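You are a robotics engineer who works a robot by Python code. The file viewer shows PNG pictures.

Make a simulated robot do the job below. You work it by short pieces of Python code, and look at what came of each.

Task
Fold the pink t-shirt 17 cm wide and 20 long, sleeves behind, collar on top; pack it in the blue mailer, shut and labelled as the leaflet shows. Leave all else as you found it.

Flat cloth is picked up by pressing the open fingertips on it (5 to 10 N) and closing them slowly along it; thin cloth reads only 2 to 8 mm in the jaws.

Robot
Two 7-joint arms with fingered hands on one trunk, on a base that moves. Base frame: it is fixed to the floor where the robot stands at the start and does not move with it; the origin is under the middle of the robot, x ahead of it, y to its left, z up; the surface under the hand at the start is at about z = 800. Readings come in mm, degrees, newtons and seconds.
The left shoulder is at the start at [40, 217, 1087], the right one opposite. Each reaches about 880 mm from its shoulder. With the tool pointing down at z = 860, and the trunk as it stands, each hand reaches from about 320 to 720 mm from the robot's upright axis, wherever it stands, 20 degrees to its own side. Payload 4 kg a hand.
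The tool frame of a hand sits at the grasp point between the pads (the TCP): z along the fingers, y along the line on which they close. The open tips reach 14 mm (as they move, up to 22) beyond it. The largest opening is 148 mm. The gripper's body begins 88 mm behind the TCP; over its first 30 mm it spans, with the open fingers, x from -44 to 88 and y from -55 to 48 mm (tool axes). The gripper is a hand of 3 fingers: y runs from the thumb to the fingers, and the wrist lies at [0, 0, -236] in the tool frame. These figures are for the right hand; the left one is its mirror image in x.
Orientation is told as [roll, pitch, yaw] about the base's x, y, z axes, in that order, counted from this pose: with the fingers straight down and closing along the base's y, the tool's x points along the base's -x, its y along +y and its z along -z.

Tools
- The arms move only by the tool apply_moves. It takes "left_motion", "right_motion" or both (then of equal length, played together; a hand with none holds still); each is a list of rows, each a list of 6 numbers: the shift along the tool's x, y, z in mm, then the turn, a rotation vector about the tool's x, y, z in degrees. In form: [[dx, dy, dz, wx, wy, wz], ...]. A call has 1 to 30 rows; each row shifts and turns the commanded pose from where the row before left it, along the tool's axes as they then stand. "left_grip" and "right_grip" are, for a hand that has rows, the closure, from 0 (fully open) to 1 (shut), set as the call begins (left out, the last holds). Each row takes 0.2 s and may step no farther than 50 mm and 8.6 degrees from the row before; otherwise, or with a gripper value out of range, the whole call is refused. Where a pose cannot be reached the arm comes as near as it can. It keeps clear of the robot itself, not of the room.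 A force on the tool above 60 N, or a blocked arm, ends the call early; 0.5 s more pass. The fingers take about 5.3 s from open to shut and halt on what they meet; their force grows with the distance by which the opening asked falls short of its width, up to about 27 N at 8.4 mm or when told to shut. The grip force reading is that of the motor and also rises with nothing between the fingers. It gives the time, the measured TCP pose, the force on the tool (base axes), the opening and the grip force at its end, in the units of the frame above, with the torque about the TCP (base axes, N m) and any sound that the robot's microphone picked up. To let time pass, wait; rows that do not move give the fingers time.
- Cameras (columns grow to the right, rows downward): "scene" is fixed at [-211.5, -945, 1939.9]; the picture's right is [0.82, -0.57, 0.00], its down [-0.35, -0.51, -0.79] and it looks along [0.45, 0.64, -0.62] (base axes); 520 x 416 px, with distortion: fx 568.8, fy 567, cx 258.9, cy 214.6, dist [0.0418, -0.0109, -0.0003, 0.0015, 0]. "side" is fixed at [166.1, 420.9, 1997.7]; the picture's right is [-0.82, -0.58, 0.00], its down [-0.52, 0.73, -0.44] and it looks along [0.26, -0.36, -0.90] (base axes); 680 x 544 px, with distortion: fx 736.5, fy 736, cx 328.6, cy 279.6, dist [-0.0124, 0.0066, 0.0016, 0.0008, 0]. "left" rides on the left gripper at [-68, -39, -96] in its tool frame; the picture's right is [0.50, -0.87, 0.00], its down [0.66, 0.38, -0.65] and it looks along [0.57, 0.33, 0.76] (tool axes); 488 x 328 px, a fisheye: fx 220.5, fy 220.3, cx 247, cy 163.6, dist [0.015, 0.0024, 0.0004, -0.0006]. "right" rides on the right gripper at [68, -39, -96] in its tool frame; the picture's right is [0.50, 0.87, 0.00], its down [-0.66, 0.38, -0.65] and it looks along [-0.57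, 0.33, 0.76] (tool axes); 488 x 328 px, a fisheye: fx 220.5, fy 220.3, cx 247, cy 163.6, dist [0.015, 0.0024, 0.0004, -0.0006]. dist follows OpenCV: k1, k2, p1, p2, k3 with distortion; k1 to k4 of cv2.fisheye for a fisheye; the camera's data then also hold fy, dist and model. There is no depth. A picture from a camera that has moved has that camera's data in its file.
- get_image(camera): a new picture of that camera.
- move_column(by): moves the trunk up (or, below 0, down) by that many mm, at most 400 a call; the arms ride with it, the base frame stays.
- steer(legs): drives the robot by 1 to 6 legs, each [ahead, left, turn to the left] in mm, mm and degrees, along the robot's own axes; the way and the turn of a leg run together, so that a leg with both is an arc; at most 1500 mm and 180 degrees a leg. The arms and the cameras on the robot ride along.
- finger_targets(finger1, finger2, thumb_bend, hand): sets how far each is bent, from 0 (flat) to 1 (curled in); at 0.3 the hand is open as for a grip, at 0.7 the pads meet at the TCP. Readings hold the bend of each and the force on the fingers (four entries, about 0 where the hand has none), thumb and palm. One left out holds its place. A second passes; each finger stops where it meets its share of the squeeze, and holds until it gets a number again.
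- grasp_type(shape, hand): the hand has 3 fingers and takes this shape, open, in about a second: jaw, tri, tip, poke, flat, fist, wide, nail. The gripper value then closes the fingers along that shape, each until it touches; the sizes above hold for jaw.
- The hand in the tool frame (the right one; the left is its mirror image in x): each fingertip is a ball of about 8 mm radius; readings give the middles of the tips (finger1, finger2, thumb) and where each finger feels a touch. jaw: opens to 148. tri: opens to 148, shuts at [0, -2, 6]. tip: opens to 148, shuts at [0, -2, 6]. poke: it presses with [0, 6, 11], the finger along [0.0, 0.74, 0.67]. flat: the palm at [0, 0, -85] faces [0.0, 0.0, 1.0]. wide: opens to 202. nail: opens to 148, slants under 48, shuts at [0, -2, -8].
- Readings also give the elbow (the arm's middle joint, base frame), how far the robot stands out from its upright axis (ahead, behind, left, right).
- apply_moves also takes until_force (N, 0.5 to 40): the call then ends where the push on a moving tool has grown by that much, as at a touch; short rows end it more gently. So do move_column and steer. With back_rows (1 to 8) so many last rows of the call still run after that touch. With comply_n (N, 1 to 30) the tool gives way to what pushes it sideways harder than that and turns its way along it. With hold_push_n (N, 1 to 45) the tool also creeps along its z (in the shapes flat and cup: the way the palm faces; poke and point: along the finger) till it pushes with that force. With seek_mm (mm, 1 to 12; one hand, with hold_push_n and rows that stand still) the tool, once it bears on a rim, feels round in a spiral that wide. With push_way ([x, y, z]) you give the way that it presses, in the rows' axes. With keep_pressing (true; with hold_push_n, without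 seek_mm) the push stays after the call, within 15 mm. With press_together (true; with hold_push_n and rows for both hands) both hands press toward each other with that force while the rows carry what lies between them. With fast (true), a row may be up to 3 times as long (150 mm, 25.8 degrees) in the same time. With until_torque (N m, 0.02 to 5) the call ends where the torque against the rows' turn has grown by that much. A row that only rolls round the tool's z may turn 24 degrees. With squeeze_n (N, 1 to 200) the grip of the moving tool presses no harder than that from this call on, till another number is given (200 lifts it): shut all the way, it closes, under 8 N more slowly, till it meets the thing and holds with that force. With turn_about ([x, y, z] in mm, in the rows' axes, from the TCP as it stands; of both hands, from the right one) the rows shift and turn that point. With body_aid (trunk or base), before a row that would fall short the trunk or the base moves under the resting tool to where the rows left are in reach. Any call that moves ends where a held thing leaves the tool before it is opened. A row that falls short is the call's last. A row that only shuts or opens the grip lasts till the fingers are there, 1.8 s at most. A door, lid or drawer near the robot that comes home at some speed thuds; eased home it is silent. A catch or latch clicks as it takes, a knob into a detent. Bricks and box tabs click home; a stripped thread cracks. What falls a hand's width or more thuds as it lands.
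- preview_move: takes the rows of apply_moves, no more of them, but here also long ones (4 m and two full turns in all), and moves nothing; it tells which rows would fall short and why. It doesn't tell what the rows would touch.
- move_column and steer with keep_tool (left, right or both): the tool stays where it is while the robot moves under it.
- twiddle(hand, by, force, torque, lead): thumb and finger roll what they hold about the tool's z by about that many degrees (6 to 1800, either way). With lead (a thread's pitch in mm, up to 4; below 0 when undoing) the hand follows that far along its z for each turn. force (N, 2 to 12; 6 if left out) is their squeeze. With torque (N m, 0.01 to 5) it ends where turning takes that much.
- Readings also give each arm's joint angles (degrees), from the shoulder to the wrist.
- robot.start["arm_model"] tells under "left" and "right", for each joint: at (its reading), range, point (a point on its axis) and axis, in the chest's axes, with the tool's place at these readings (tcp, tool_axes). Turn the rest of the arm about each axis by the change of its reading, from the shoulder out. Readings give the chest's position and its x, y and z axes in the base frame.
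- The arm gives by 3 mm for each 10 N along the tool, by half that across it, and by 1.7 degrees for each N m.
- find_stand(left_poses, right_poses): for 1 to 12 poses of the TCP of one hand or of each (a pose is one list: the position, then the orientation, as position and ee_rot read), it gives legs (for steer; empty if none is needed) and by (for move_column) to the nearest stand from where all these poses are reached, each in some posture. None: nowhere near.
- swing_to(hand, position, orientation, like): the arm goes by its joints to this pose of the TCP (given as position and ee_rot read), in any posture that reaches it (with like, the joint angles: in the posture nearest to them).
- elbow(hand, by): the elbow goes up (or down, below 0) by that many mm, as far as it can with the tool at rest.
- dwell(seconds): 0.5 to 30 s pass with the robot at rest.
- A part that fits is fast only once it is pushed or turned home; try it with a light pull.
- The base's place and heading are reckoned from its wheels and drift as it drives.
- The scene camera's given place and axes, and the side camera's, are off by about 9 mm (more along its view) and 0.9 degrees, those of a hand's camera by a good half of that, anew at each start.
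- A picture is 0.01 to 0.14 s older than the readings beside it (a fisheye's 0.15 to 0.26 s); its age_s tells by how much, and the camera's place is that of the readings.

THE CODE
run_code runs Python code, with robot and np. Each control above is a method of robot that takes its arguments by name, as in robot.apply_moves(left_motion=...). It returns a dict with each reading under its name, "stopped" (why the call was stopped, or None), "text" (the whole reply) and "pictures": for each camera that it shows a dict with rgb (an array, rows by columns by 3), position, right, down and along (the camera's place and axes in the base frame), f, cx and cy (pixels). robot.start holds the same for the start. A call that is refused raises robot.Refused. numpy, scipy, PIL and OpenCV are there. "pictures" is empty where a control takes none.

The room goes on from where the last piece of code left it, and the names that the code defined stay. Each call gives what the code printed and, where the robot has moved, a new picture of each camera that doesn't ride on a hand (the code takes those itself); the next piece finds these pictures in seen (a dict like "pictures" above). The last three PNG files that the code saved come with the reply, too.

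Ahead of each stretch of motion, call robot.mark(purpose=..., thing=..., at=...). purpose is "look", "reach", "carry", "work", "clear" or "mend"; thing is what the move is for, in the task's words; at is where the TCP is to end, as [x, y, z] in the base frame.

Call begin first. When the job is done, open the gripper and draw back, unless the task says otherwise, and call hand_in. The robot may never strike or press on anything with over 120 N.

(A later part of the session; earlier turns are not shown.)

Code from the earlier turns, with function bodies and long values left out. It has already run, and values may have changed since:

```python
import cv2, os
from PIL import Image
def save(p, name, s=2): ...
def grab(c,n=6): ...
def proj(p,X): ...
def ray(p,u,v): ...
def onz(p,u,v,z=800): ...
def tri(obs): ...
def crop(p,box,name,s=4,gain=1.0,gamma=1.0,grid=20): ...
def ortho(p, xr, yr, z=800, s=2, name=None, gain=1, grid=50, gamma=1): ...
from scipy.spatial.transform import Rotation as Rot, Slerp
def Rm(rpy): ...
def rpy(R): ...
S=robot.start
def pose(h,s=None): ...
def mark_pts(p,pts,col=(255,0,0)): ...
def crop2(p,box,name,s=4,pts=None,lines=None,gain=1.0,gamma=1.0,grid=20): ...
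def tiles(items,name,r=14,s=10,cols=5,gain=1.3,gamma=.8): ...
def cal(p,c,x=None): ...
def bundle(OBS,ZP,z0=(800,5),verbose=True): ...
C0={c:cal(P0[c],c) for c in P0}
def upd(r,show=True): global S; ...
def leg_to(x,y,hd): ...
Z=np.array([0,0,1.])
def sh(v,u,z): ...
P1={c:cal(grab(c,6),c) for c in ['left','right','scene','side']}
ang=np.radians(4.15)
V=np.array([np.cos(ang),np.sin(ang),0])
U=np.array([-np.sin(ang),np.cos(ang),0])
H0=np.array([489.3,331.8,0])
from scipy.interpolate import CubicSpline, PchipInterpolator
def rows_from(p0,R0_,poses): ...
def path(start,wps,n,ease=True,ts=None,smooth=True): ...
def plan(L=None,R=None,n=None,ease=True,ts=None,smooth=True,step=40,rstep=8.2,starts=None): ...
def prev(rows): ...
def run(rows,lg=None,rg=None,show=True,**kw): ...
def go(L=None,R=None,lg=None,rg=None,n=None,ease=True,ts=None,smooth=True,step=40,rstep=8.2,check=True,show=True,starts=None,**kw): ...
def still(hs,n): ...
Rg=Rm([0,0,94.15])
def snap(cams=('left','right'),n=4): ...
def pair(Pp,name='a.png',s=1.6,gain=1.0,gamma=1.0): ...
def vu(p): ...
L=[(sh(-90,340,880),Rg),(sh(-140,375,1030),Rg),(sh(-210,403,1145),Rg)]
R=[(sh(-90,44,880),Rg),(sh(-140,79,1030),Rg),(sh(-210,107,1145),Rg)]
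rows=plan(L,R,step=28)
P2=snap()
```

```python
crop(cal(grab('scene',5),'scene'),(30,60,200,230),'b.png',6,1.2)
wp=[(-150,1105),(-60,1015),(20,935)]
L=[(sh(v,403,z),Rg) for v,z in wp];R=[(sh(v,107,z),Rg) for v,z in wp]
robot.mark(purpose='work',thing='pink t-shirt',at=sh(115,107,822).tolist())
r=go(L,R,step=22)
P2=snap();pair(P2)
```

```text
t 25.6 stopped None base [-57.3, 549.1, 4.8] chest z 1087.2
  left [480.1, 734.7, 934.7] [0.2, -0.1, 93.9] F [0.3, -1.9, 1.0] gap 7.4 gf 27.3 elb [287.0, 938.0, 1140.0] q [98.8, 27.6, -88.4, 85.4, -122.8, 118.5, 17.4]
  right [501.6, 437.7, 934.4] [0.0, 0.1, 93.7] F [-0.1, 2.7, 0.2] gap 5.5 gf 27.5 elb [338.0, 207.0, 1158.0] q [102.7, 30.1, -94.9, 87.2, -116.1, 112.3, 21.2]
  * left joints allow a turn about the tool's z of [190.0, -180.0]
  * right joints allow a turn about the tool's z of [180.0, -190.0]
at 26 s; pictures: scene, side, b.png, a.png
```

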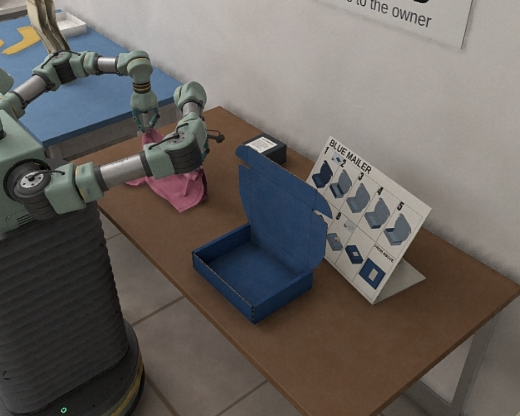

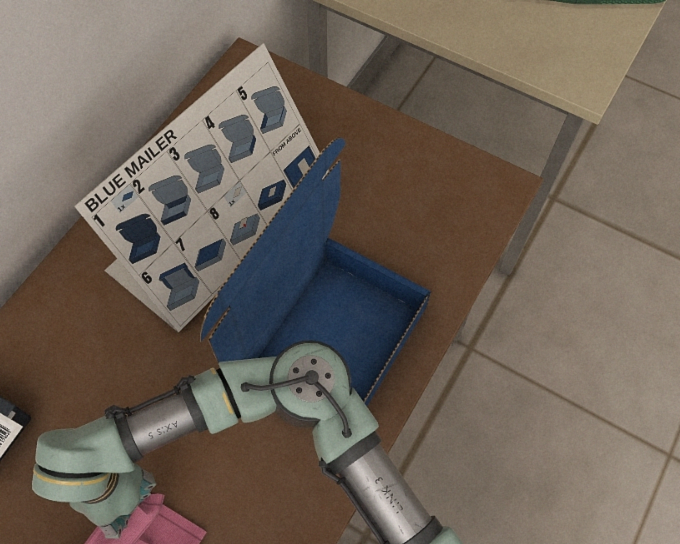

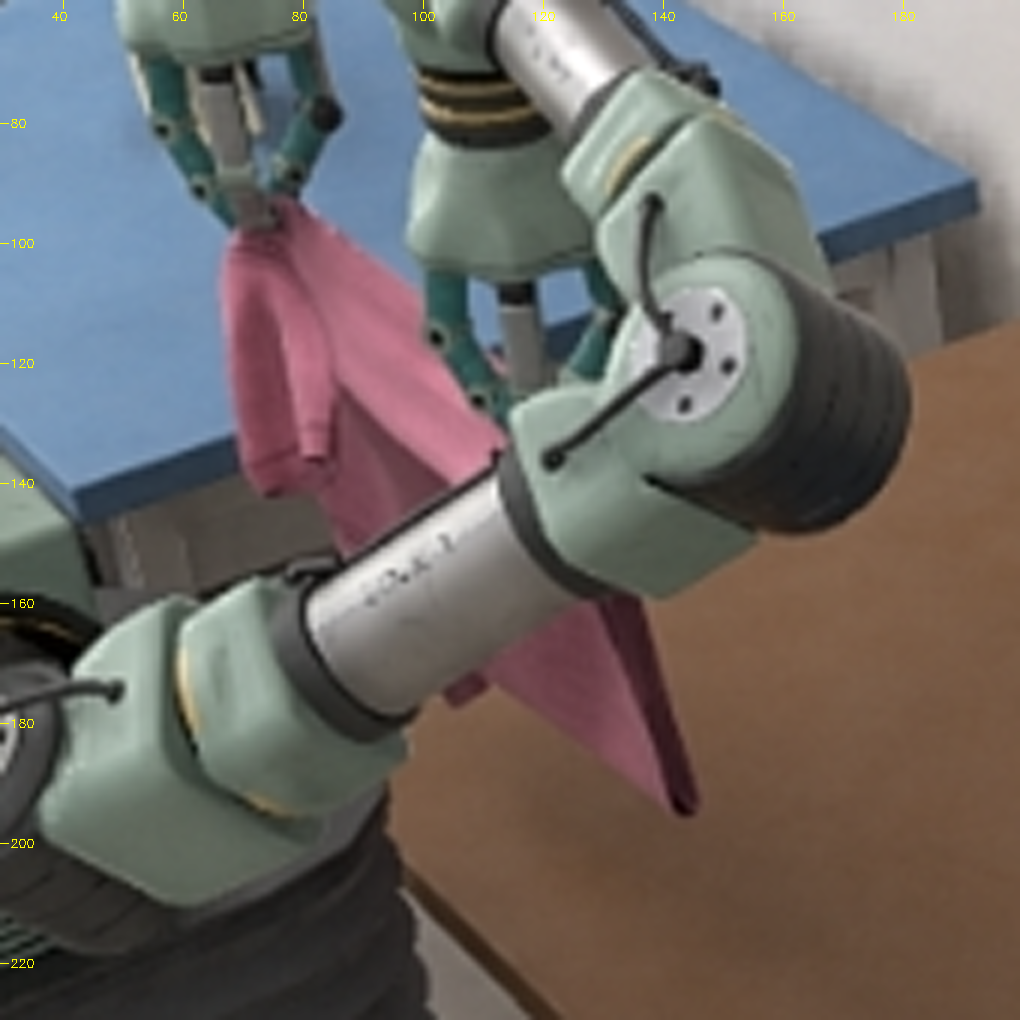

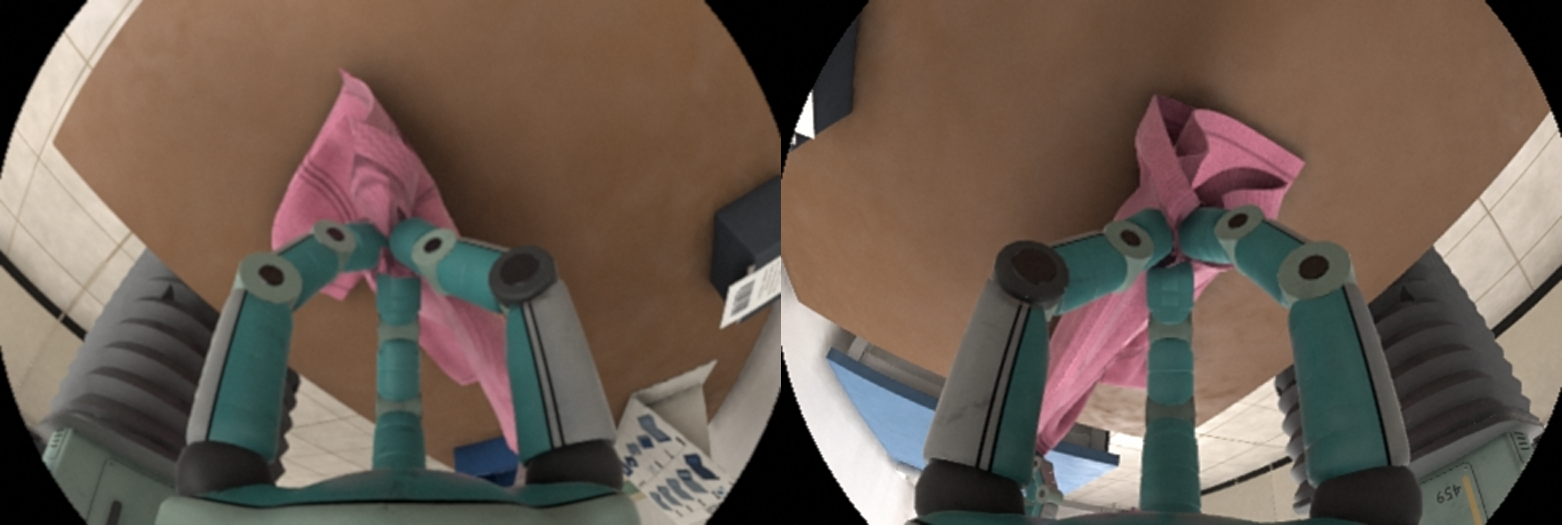

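```python
P2=snap(('left','right','scene','side'),6)
crop(P2['right'],(140,30,360,300),'a.png',5,1.2,.9)
crop(P2['left'],(140,30,360,300),'b.png',5,1.2,.9)
crop(P2['scene'],(100,90,240,230),'c.png',7,1.3,.9)
```

```text
at 26 s; pictures: a.png, b.png, c.png
```

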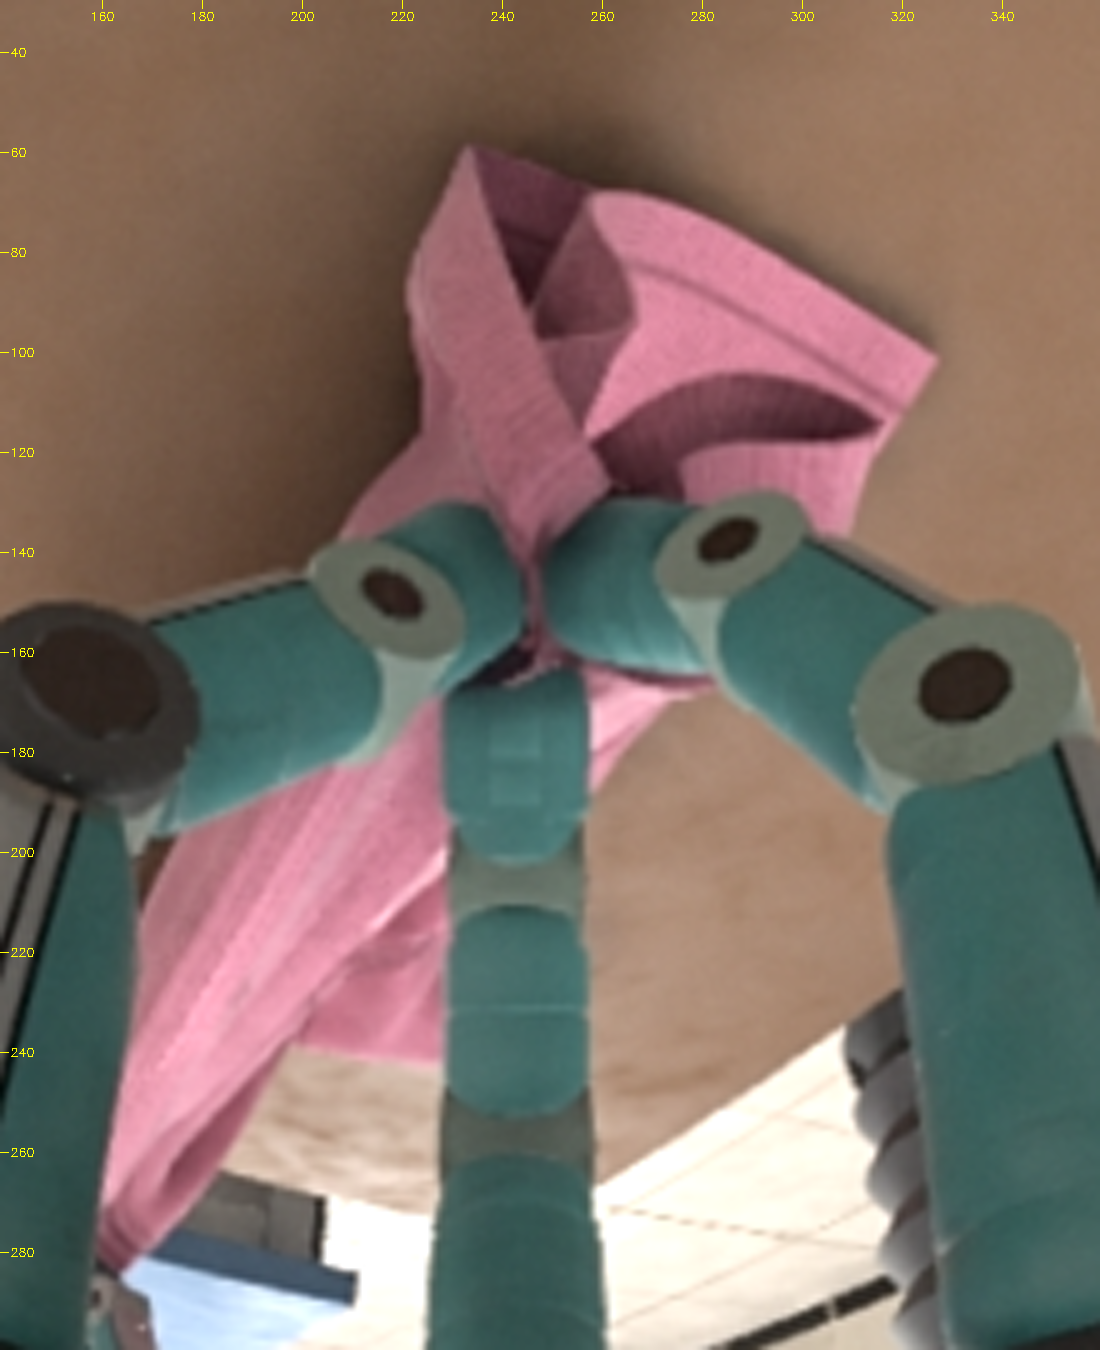

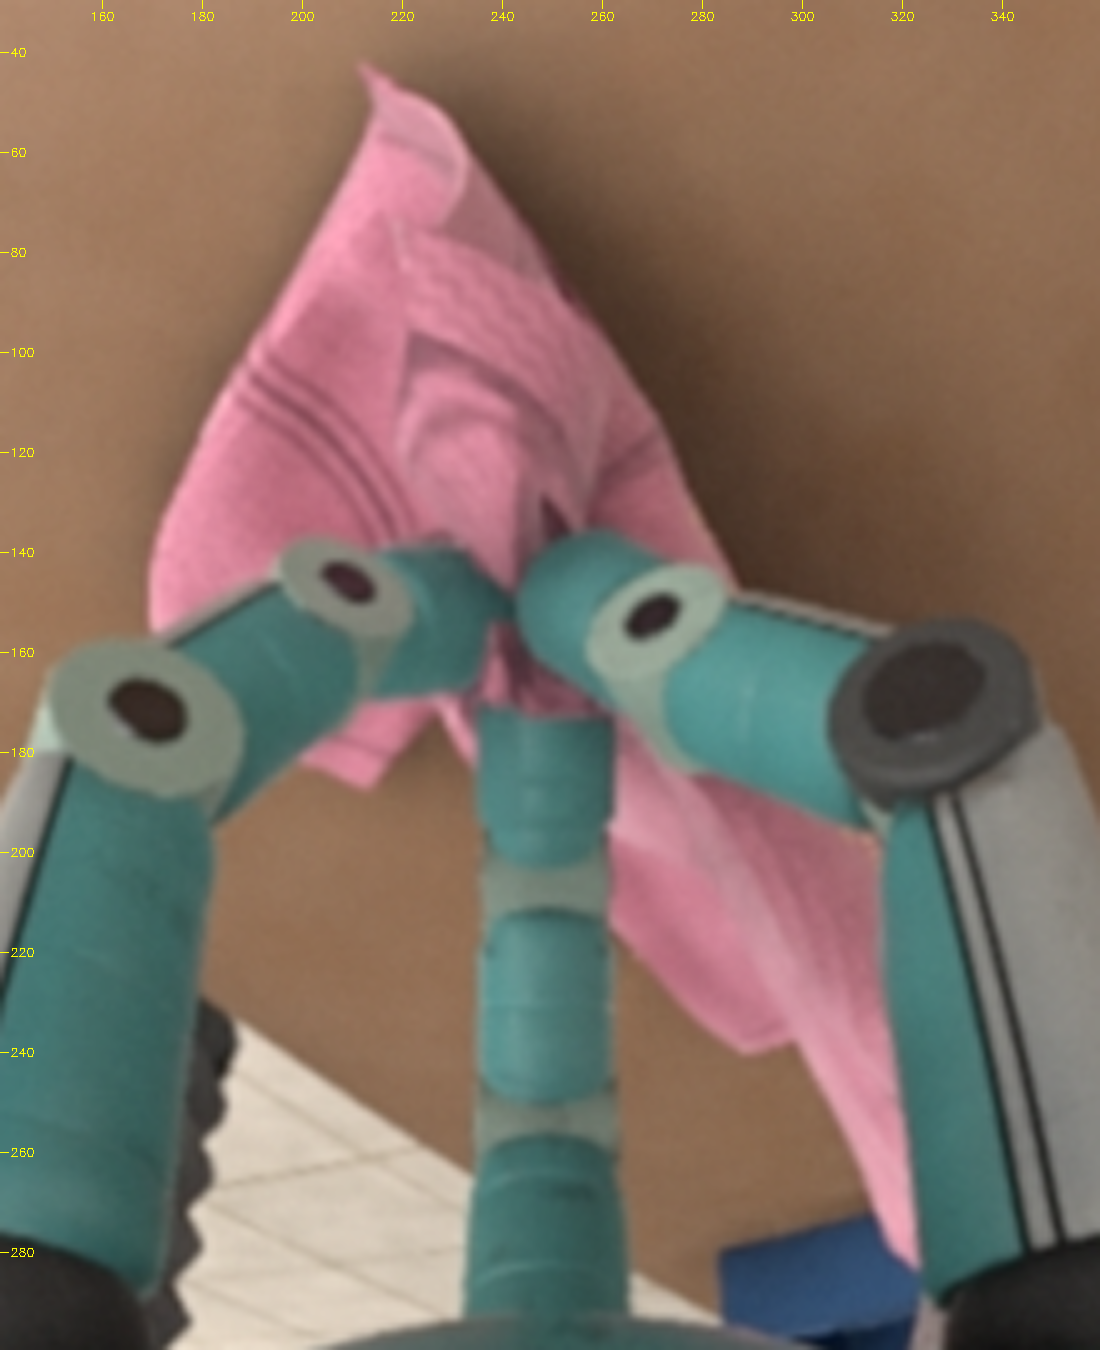

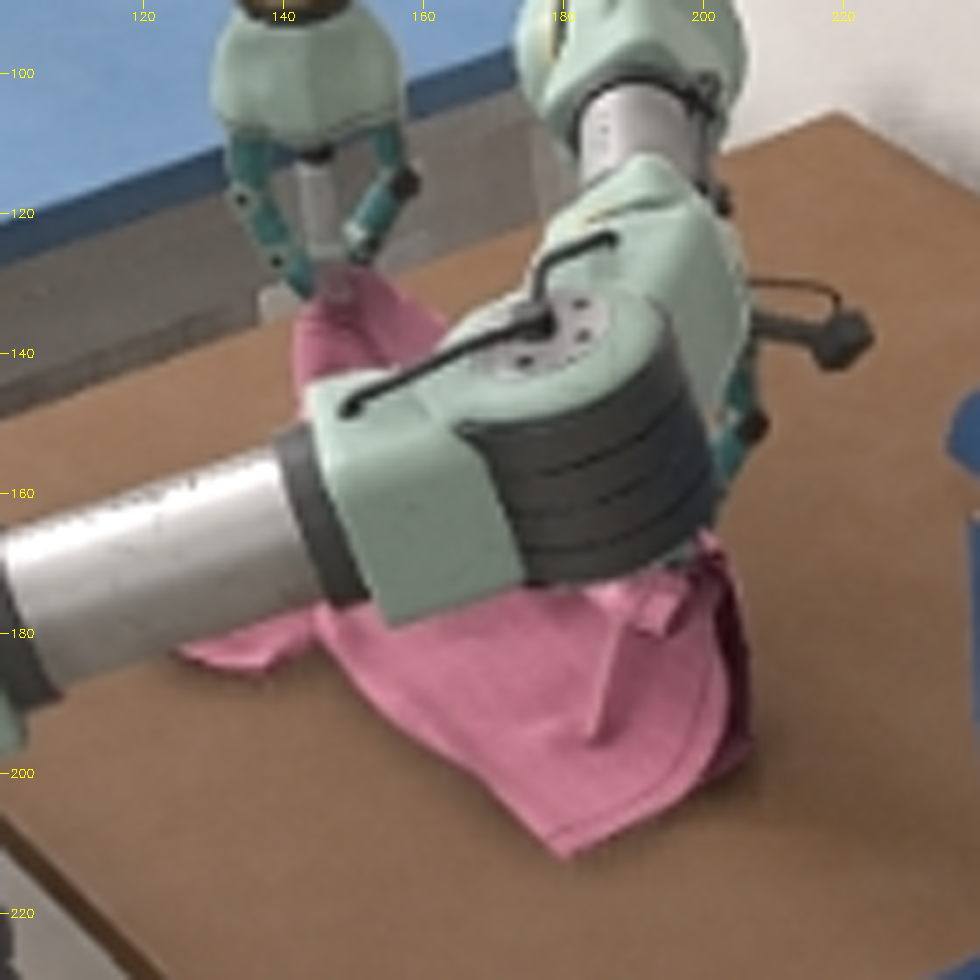

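```python
for uv in[(180,212),(125,183),(137,186)]: print(vu(onz(P2['scene'],*uv,804)))
print(vu(onz(P2['right'],327,101,804)))
wp=[(80,870),(118,826)]
L=[(sh(v,403,z),Rg) for v,z in wp];R=[(sh(v,107,z),Rg) for v,z in wp]
r=go(L,R,step=20)
P2=snap(('left','right','scene','side'));pair(P2)
crop(P2['scene'],(100,90,260,230),'c.png',6,1.3,.9)
```

```text
[-72.2  75.9 804. ]
[-127.3  336.   804. ]
[-104.7  293.4  804. ]
[-73.8  77.  804. ]
t 28.3 stopped None base [-57.3, 549.1, 4.8] chest z 1086.8
  left [578.5, 742.4, 826.2] [0.1, 0.0, 94.4] F [0.1, -1.8, 1.8] gap 7.4 gf 27.3 elb [320.0, 862.0, 1075.0] q [88.0, 14.8, -89.9, 51.2, -125.4, 107.0, 2.0]
  right [599.4, 447.7, 825.8] [0.2, 0.0, 94.3] F [-0.4, 1.8, -0.3] gap 5.5 gf 27.1 elb [366.0, 288.0, 1090.0] q [91.1, 17.1, -97.9, 53.7, -116.3, 101.7, 5.3]
  * left joints allow a turn about the tool's z of [170.0, -180.0]
  * right joints allow a turn about the tool's z of [180.0, -170.0]
at 28 s; pictures: scene, side, a.png, c.png
```

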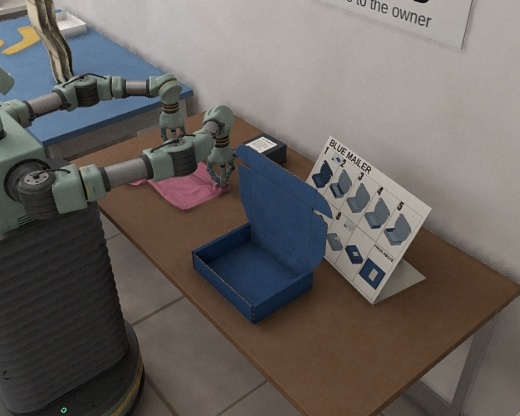

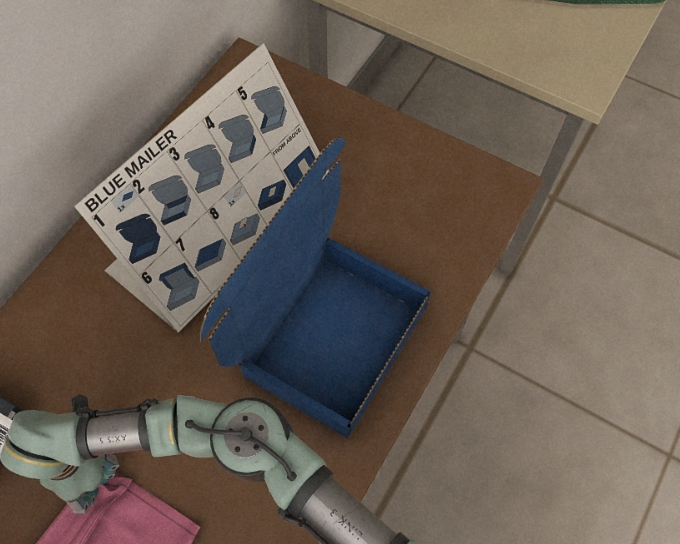

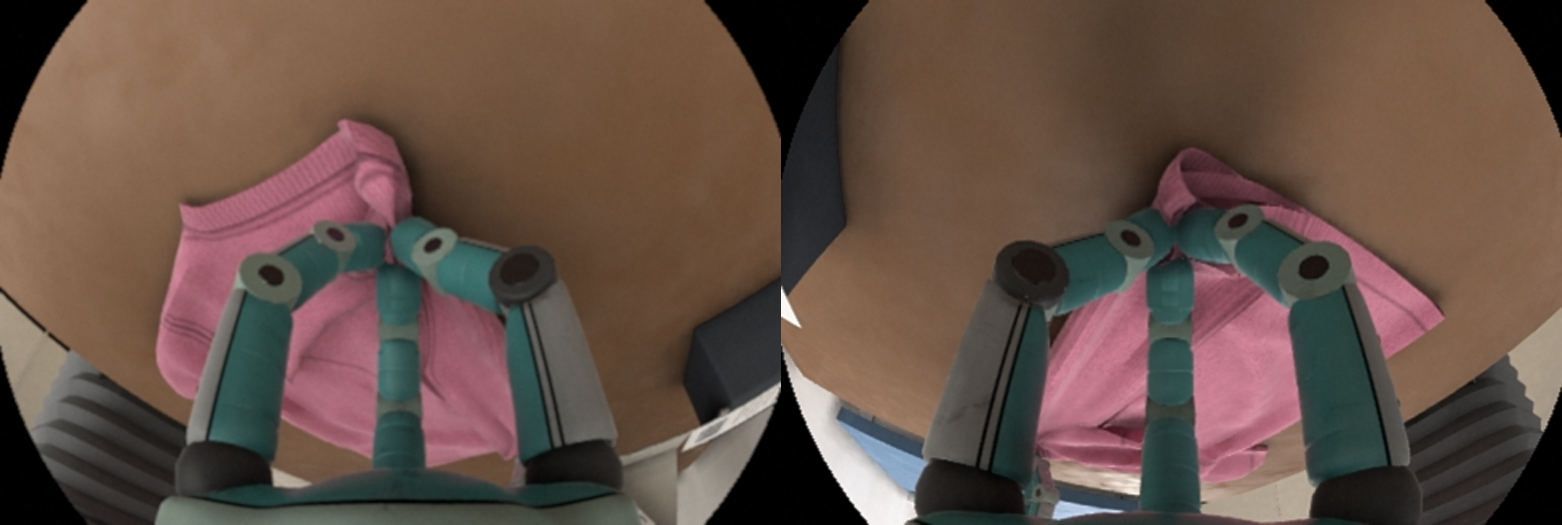

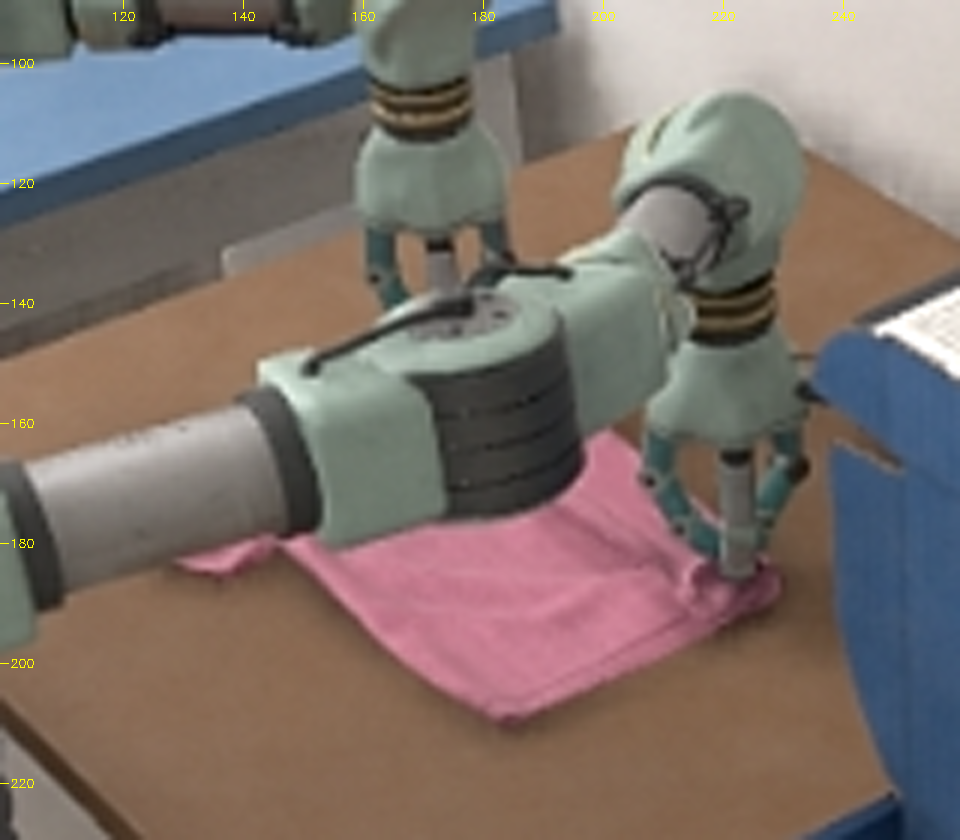

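```python
def orthoS(p,vr=(-260,220),ur=(20,540),z=805,s=2,grid=50,gain=1.1,gamma=1,name=None):
    vs=np.arange(vr[1],vr[0],-1/s);us=np.arange(ur[1],ur[0],-1/s)
    UU,VV=np.meshgrid(us,vs);W=H0+VV[...,None]*V+UU[...,None]*U+z*Z
    uv=proj(p,W.reshape(-1,3)).reshape(UU.shape+(2,)).astype(np.float32)
    a=cv2.remap(p['rgbf'].astype(np.float32),uv[...,0],uv[...,1],cv2.INTER_CUBIC)
    a=np.clip(255*np.clip(a*gain/255,0,1)**gamma,0,255).astype(np.uint8);o=a.copy()
    xs=range(int(np.ceil(vr[0]/grid)*grid),int(vr[1]),grid);ys=range(int(np.ceil(ur[0]/grid)*grid),int(ur[1]),grid)
    for x in xs: r=int((vr[1]-x)*s);cv2.line(o,(0,r),(o.shape[1],r),(255,255,255),1)
    for y in ys: c=int((ur[1]-y)*s);cv2.line(o,(c,0),(c,o.shape[0]),(255,255,255),1)
    a=cv2.addWeighted(a,.78,o,.22,0)
    for x in xs: cv2.putText(a,str(x),(2,int((vr[1]-x)*s)-2),0,.45,(255,255,0),1)
    for y in ys: cv2.putText(a,str(y),(int((ur[1]-y)*s)+2,12),0,.45,(255,255,0),1)
    if name: Image.fromarray(a).save(name)
    return a
def sv(ims,name): Image.fromarray(np.hstack(ims)).save(name)
sv([orthoS(P2[c],s=1.5) for c in('left','right')],'a.png');sv([orthoS(P2[c],s=1.5) for c in('scene','side')],'b.png')
```

```text
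at 28 s; pictures: a.png, b.png
```

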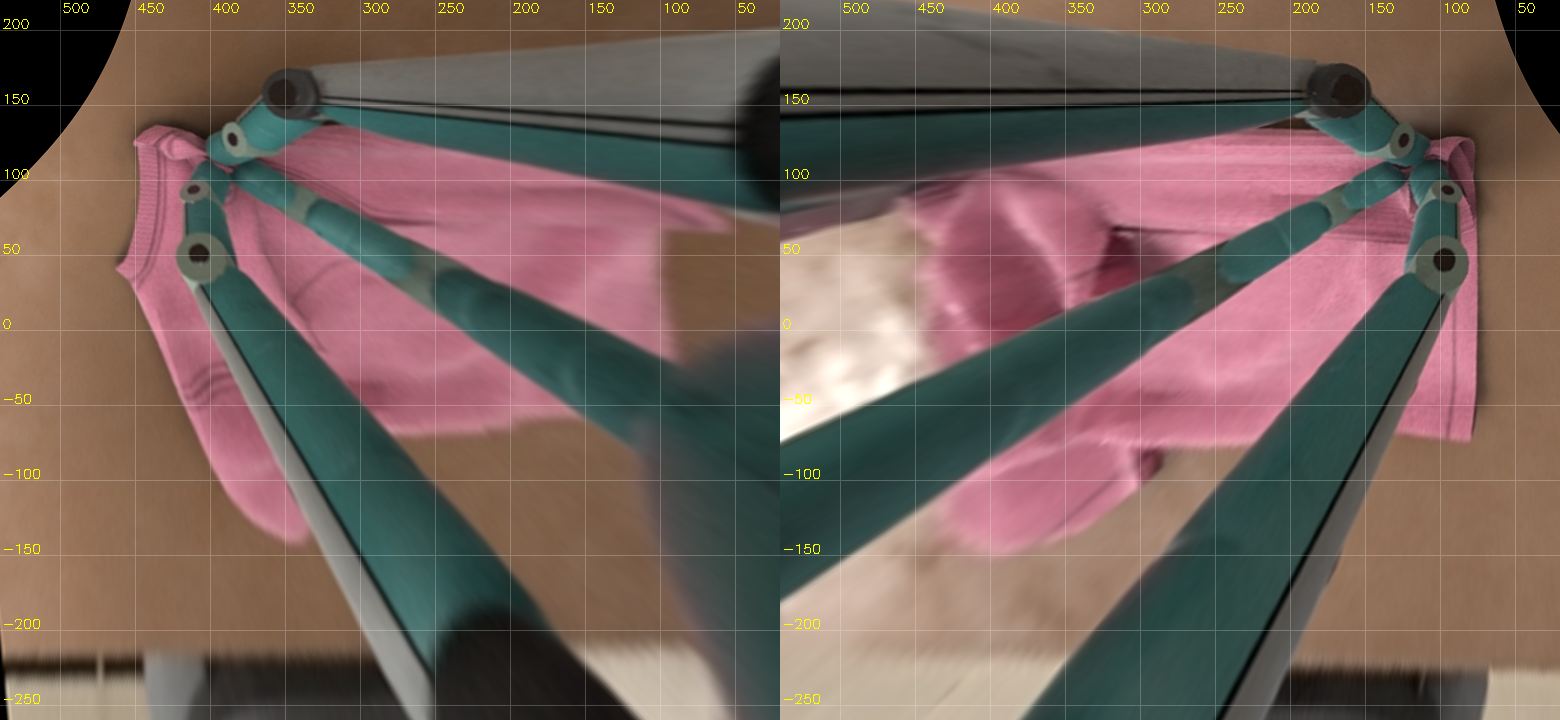

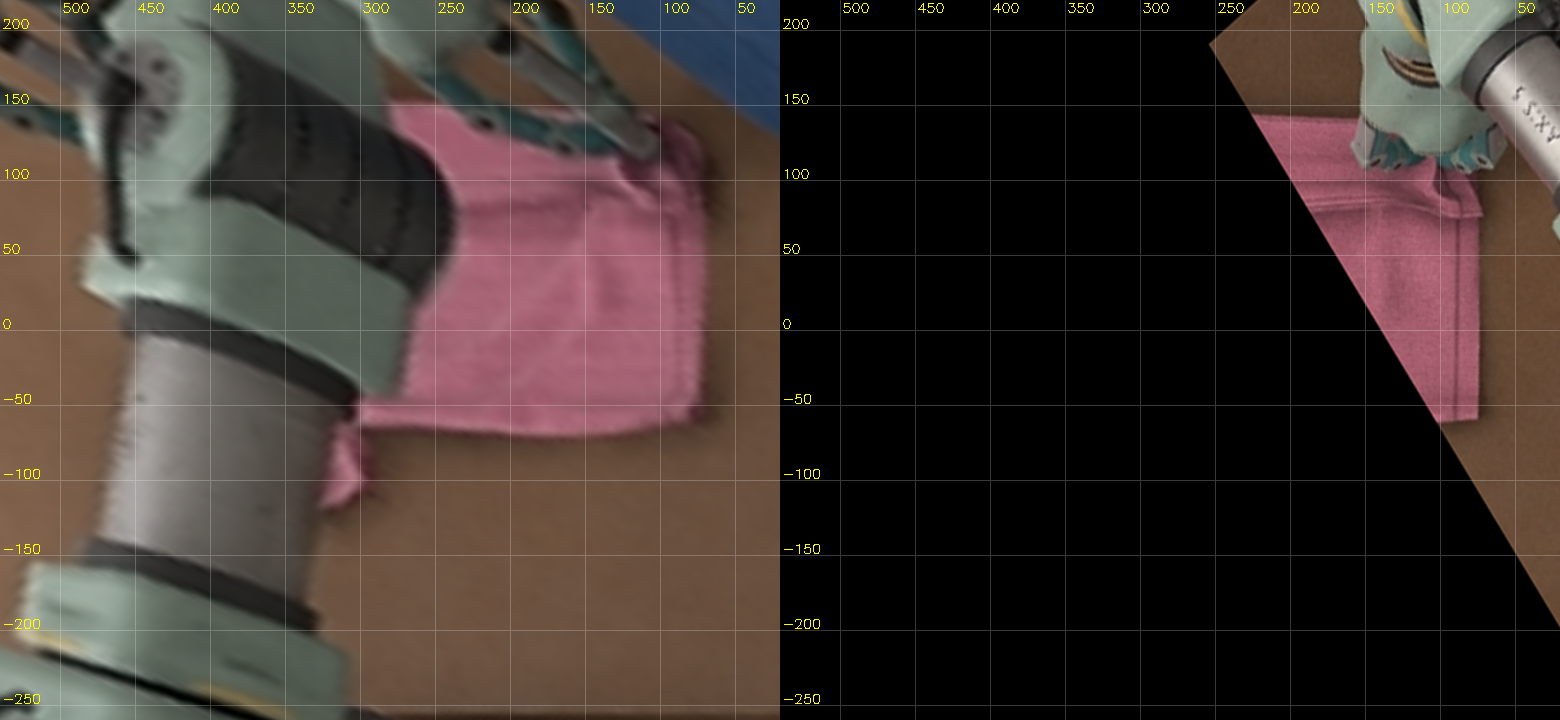

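```python
lab={'n1':[(C0['left'],53.3,67.7),(C0['side'],23,426.5)],'n2':[(C0['left'],36.7,110.5)]}
print(tri(lab['n1']))
X1=tri(lab['n1'])[0];print(vu(X1),onz(C0['left'],36.7,110.5,X1[2]),vu(onz(C0['left'],36.7,110.5,X1[2])))
L=[(sh(162,403,823),Rg)];R=[(sh(162,107,823),Rg)]
print(prev(plan(L,R,step=12)))
crop(P1['scene'],(230,120,300,180),'a.png',12,1.0)
```

```text
(array([728.92933677, 447.09227662, 874.18962458]), [0.6, 0.6])
[247.3  97.6 874.2] [719.78947766 522.21822797 874.18962458] [243.7 173.2 874.2]
left hand would fall short: row 5 (row 5: the arm is stretched; short by 8.0 mm and 0.0 degrees; no clear posture reaches the last pose from here; it does with the base 100.0 mm ahead and 0.0 to the left; it does with the tool turned by [1.0, -15.0, 0.0] degrees about the base axes; with body_aid the robot looks for a place from which the rows are in reach)
right hand would fall short: row 5 (row 5: the arm is stretched; short by 3.0 mm and 0.0 degrees; no clear posture reaches the last pose from here; it does with the base 100.0 mm ahead and 0.0 to the left; it does with the tool turned by [1.0, -15.0, 0.0] degrees about the base axes; with body_aid the robot looks for a place from which the rows are in reach)
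left fingertips at the last pose, as now bent (base frame): [[612.0, 750.0, 818.0], [616.0, 736.0, 824.0], [626.0, 746.0, 818.0]]
right fingertips at the last pose, as now bent (base frame): [[636.0, 441.0, 818.0], [636.0, 460.0, 821.0], [648.0, 449.0, 817.0]]
at 28 s; pictures: scene, side, a.png
```

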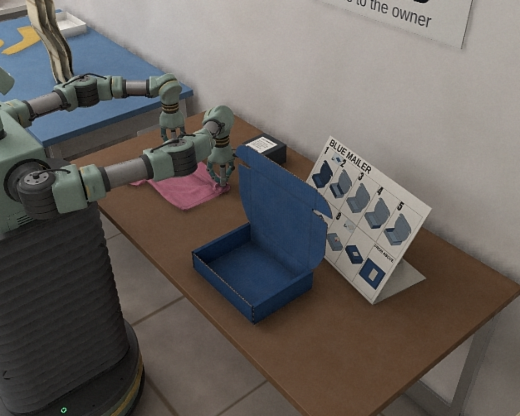

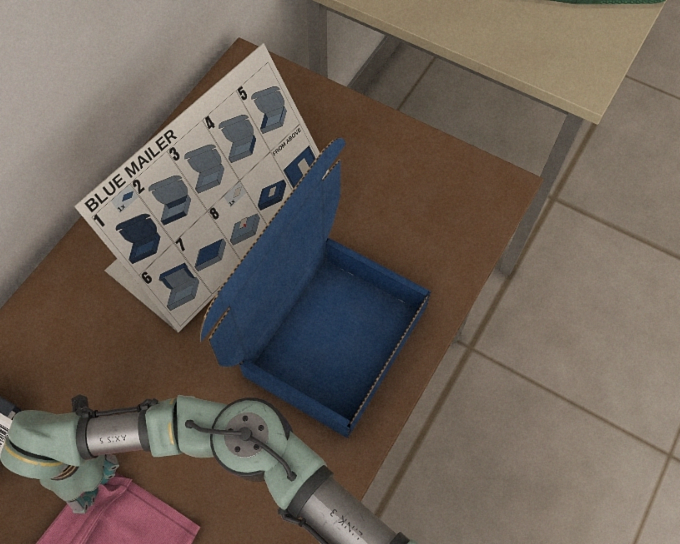

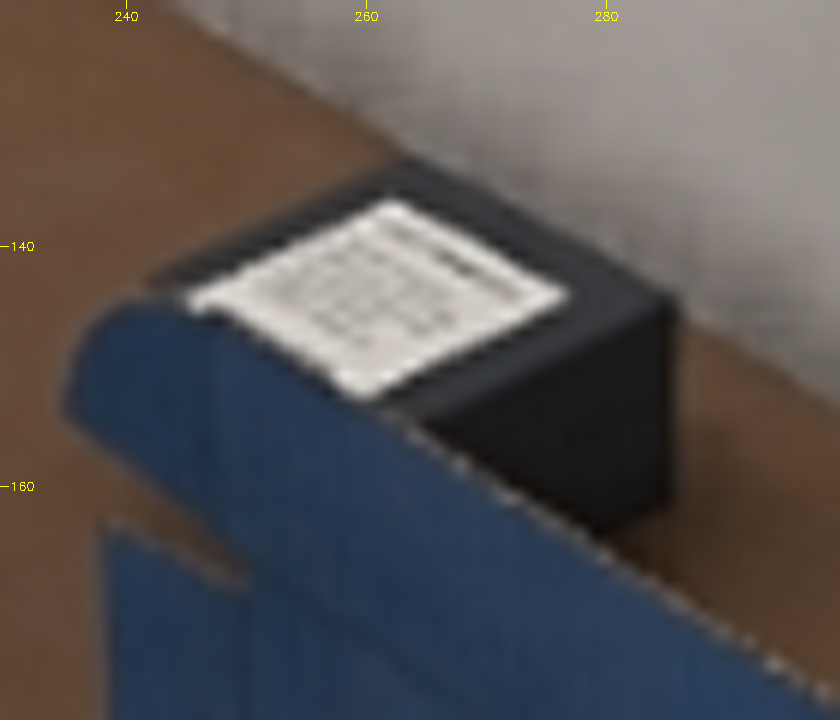

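```python
def tilt(R,axis,deg): return Rot.from_rotvec(np.array(axis,float)*deg,degrees=True).as_matrix()@R
Rt=tilt(Rg,U,-9)
L=[(sh(175,403,823),Rt)];R=[(sh(175,107,823),Rt)]
robot.mark(purpose='work',thing='pink t-shirt',at=R[-1][0].tolist())
r=go(L,R,step=12)
P2=snap(('left','right','scene','side'))
sv([orthoS(P2[c],s=1.5) for c in('left','right')],'a.png');sv([orthoS(P2[c],s=1.5) for c in('scene','side')],'b.png');pair(P2,'c.png')
```

```text
t 30.5 stopped None base [-57.3, 549.1, 4.8] chest z 1086.8
  left [635.6, 746.5, 822.8] [-9.0, 0.1, 94.1] F [-0.9, -2.3, 0.6] gap 7.4 gf 27.8 elb [327.0, 831.0, 1069.0] q [86.8, 9.7, -87.8, 38.8, -126.8, 96.3, -0.3]
  right [657.1, 451.2, 823.4] [-9.1, 0.0, 94.2] F [-0.4, 2.1, 0.0] gap 5.5 gf 26.9 elb [368.0, 316.0, 1081.0] q [89.4, 12.7, -96.1, 42.5, -118.1, 92.2, 3.5]
  * left joints allow a turn about the tool's z of [170.0, -180.0]
  * right joints allow a turn about the tool's z of [180.0, -170.0]
at 31 s; pictures: scene, side, a.png, b.png, c.png
```

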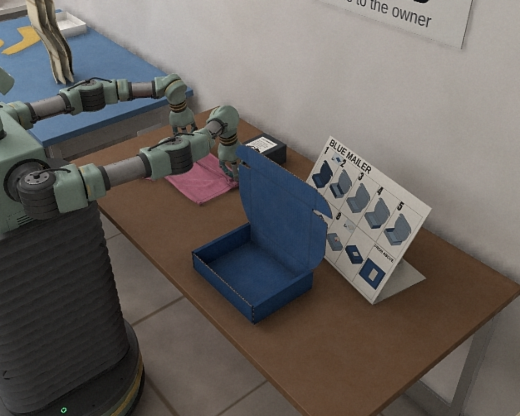

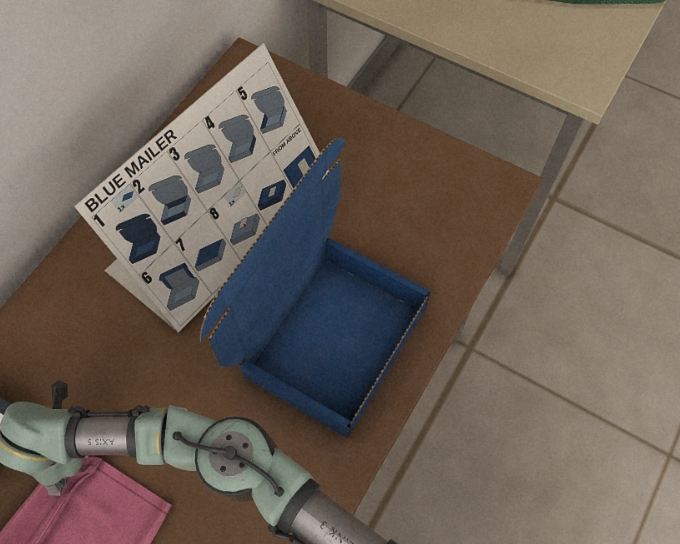

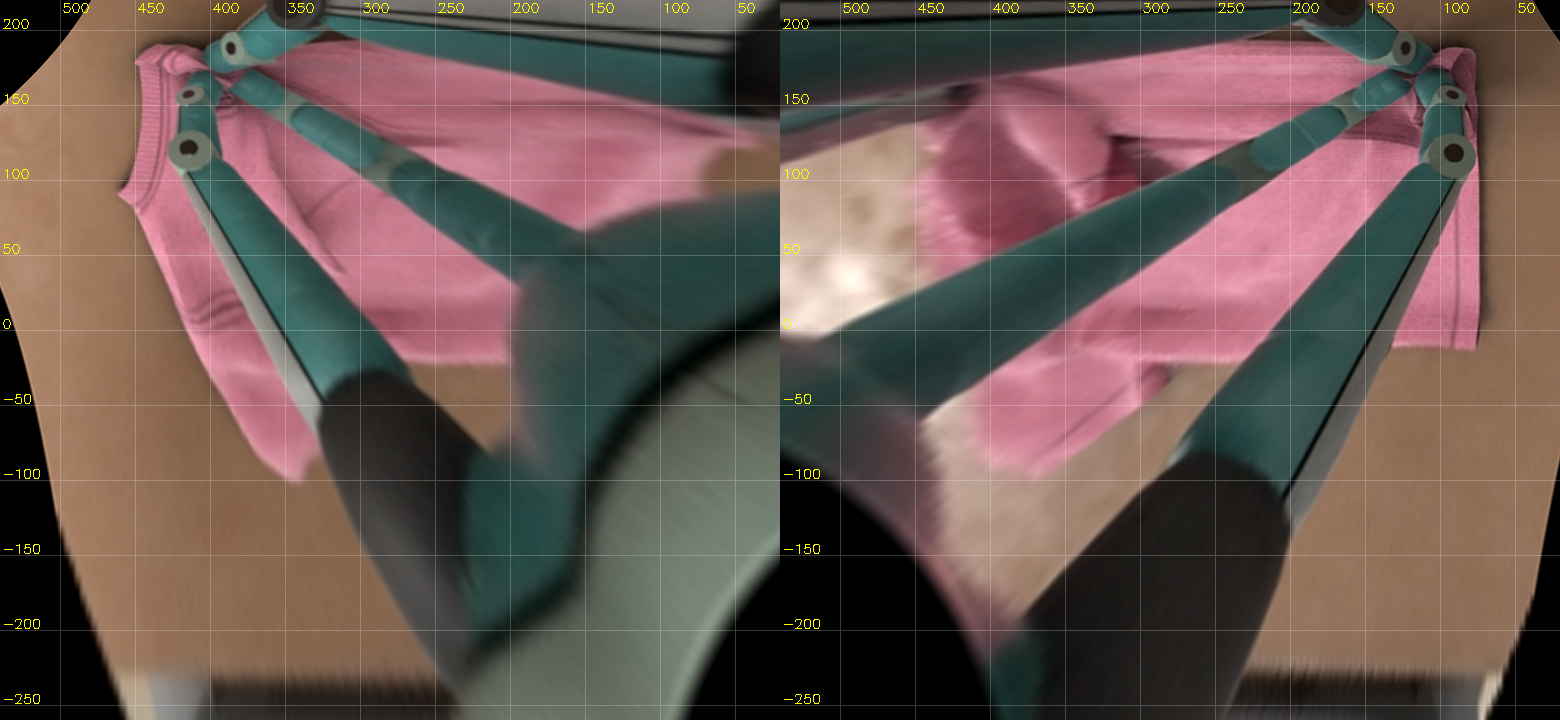

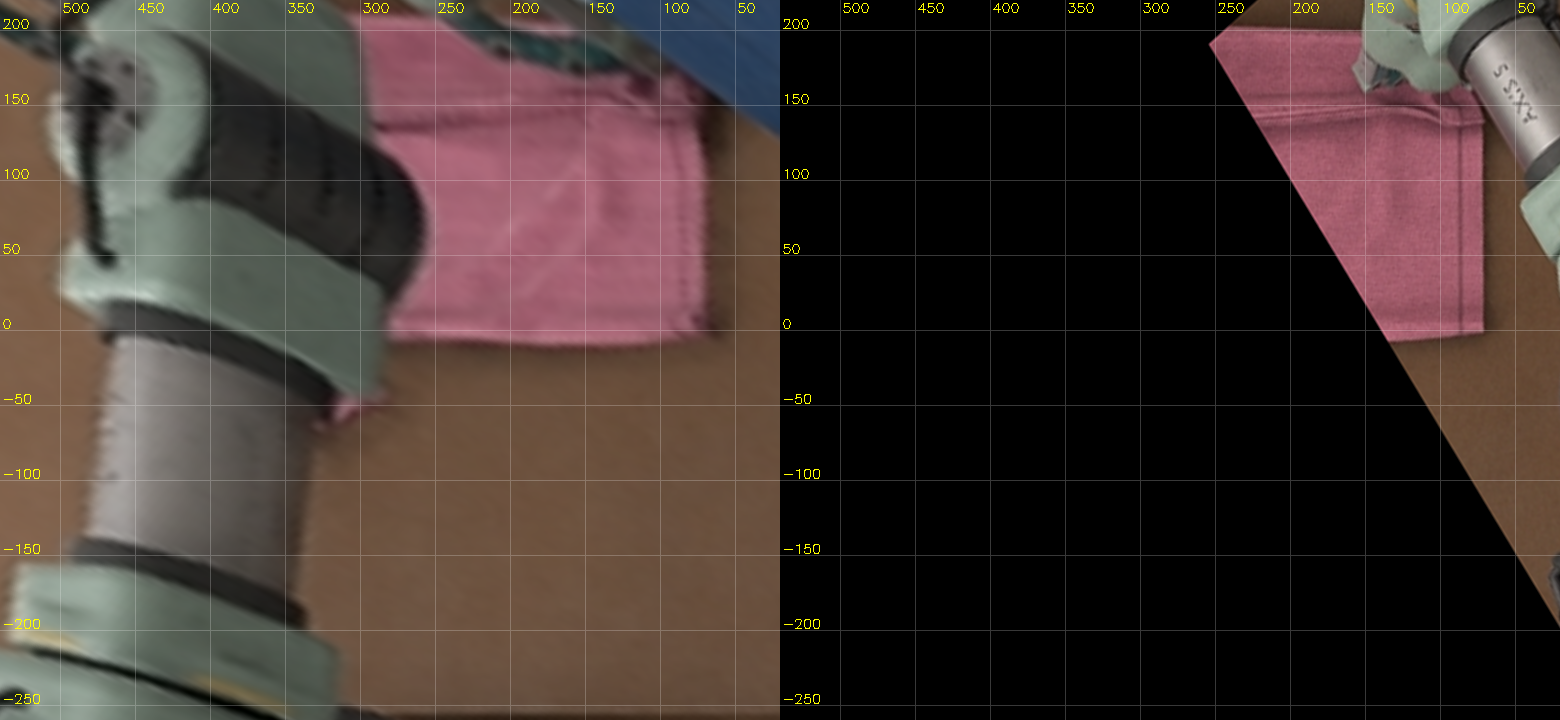

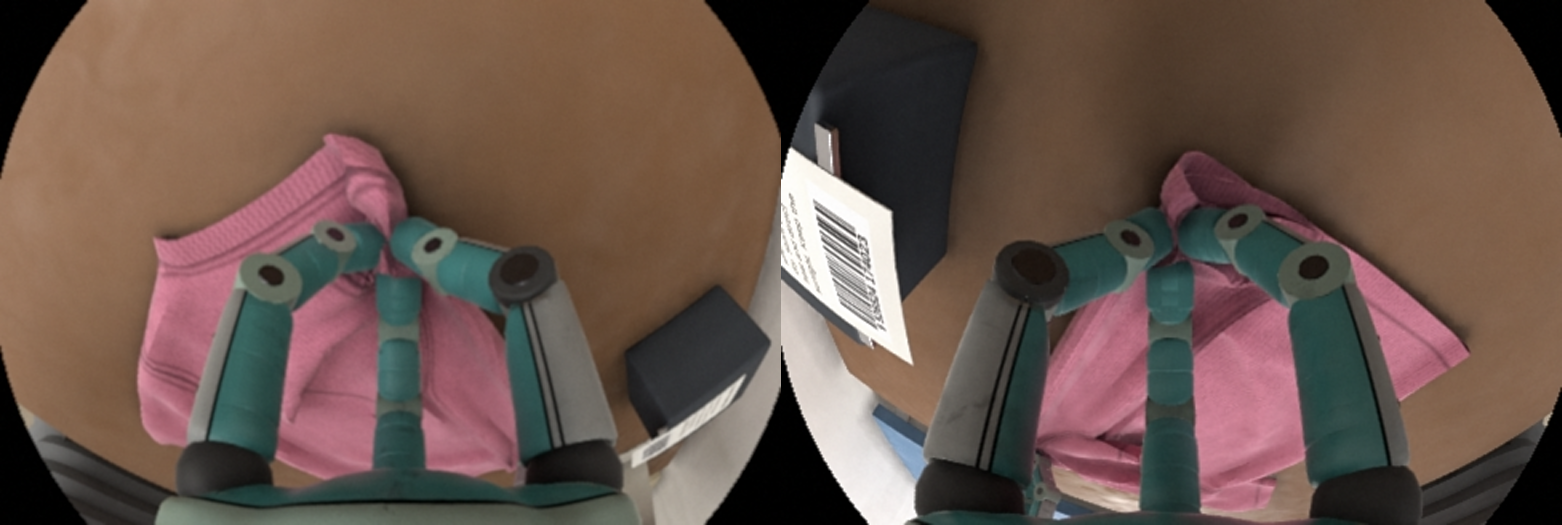

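```python
robot.mark(purpose='clear',thing='pink t-shirt',at=sh(60,90,930).tolist())
r=go([(sh(174,403,832),Rt)],[(sh(174,107,832),Rt)],lg=.72,rg=.72,n=6,ease=False,show=False)
robot.mark(purpose='reach',thing='pink t-shirt',at=sh(20,95,930).tolist())
r=go([(sh(160,403,880),Rt),(sh(20,385,940),Rg)],[(sh(160,107,880),Rt),(sh(40,100,940),Rg)],step=35)
P2=snap(('left','right','scene','side'))
sv([orthoS(P2[c],s=1.5,vr=(-200,280)) for c in('left','right')],'a.png');sv([orthoS(P2[c],s=1.5,vr=(-200,280)) for c in('scene','side')],'b.png');pair(P2,'c.png')
```

```text
t 35.9 stopped None base [-57.3, 549.1, 4.8] chest z 1087.4
  left [481.1, 716.8, 939.6] [0.0, -0.2, 94.1] F [0.3, 0.1, 0.1] gap 41.8 gf 0.1 elb [294.0, 925.0, 1140.0] q [98.5, 25.2, -87.0, 84.6, -124.3, 120.2, 18.4]
  right [521.8, 434.9, 940.7] [0.2, 0.3, 94.3] F [0.4, 0.5, 0.2] gap 41.8 gf 0.0 elb [341.0, 219.0, 1162.0] q [103.2, 28.2, -95.6, 80.9, -116.1, 113.3, 15.7]
  * left joints allow a turn about the tool's z of [190.0, -170.0]
  * right joints allow a turn about the tool's z of [180.0, -190.0]
at 36 s; pictures: scene, side, a.png, b.png, c.png
```

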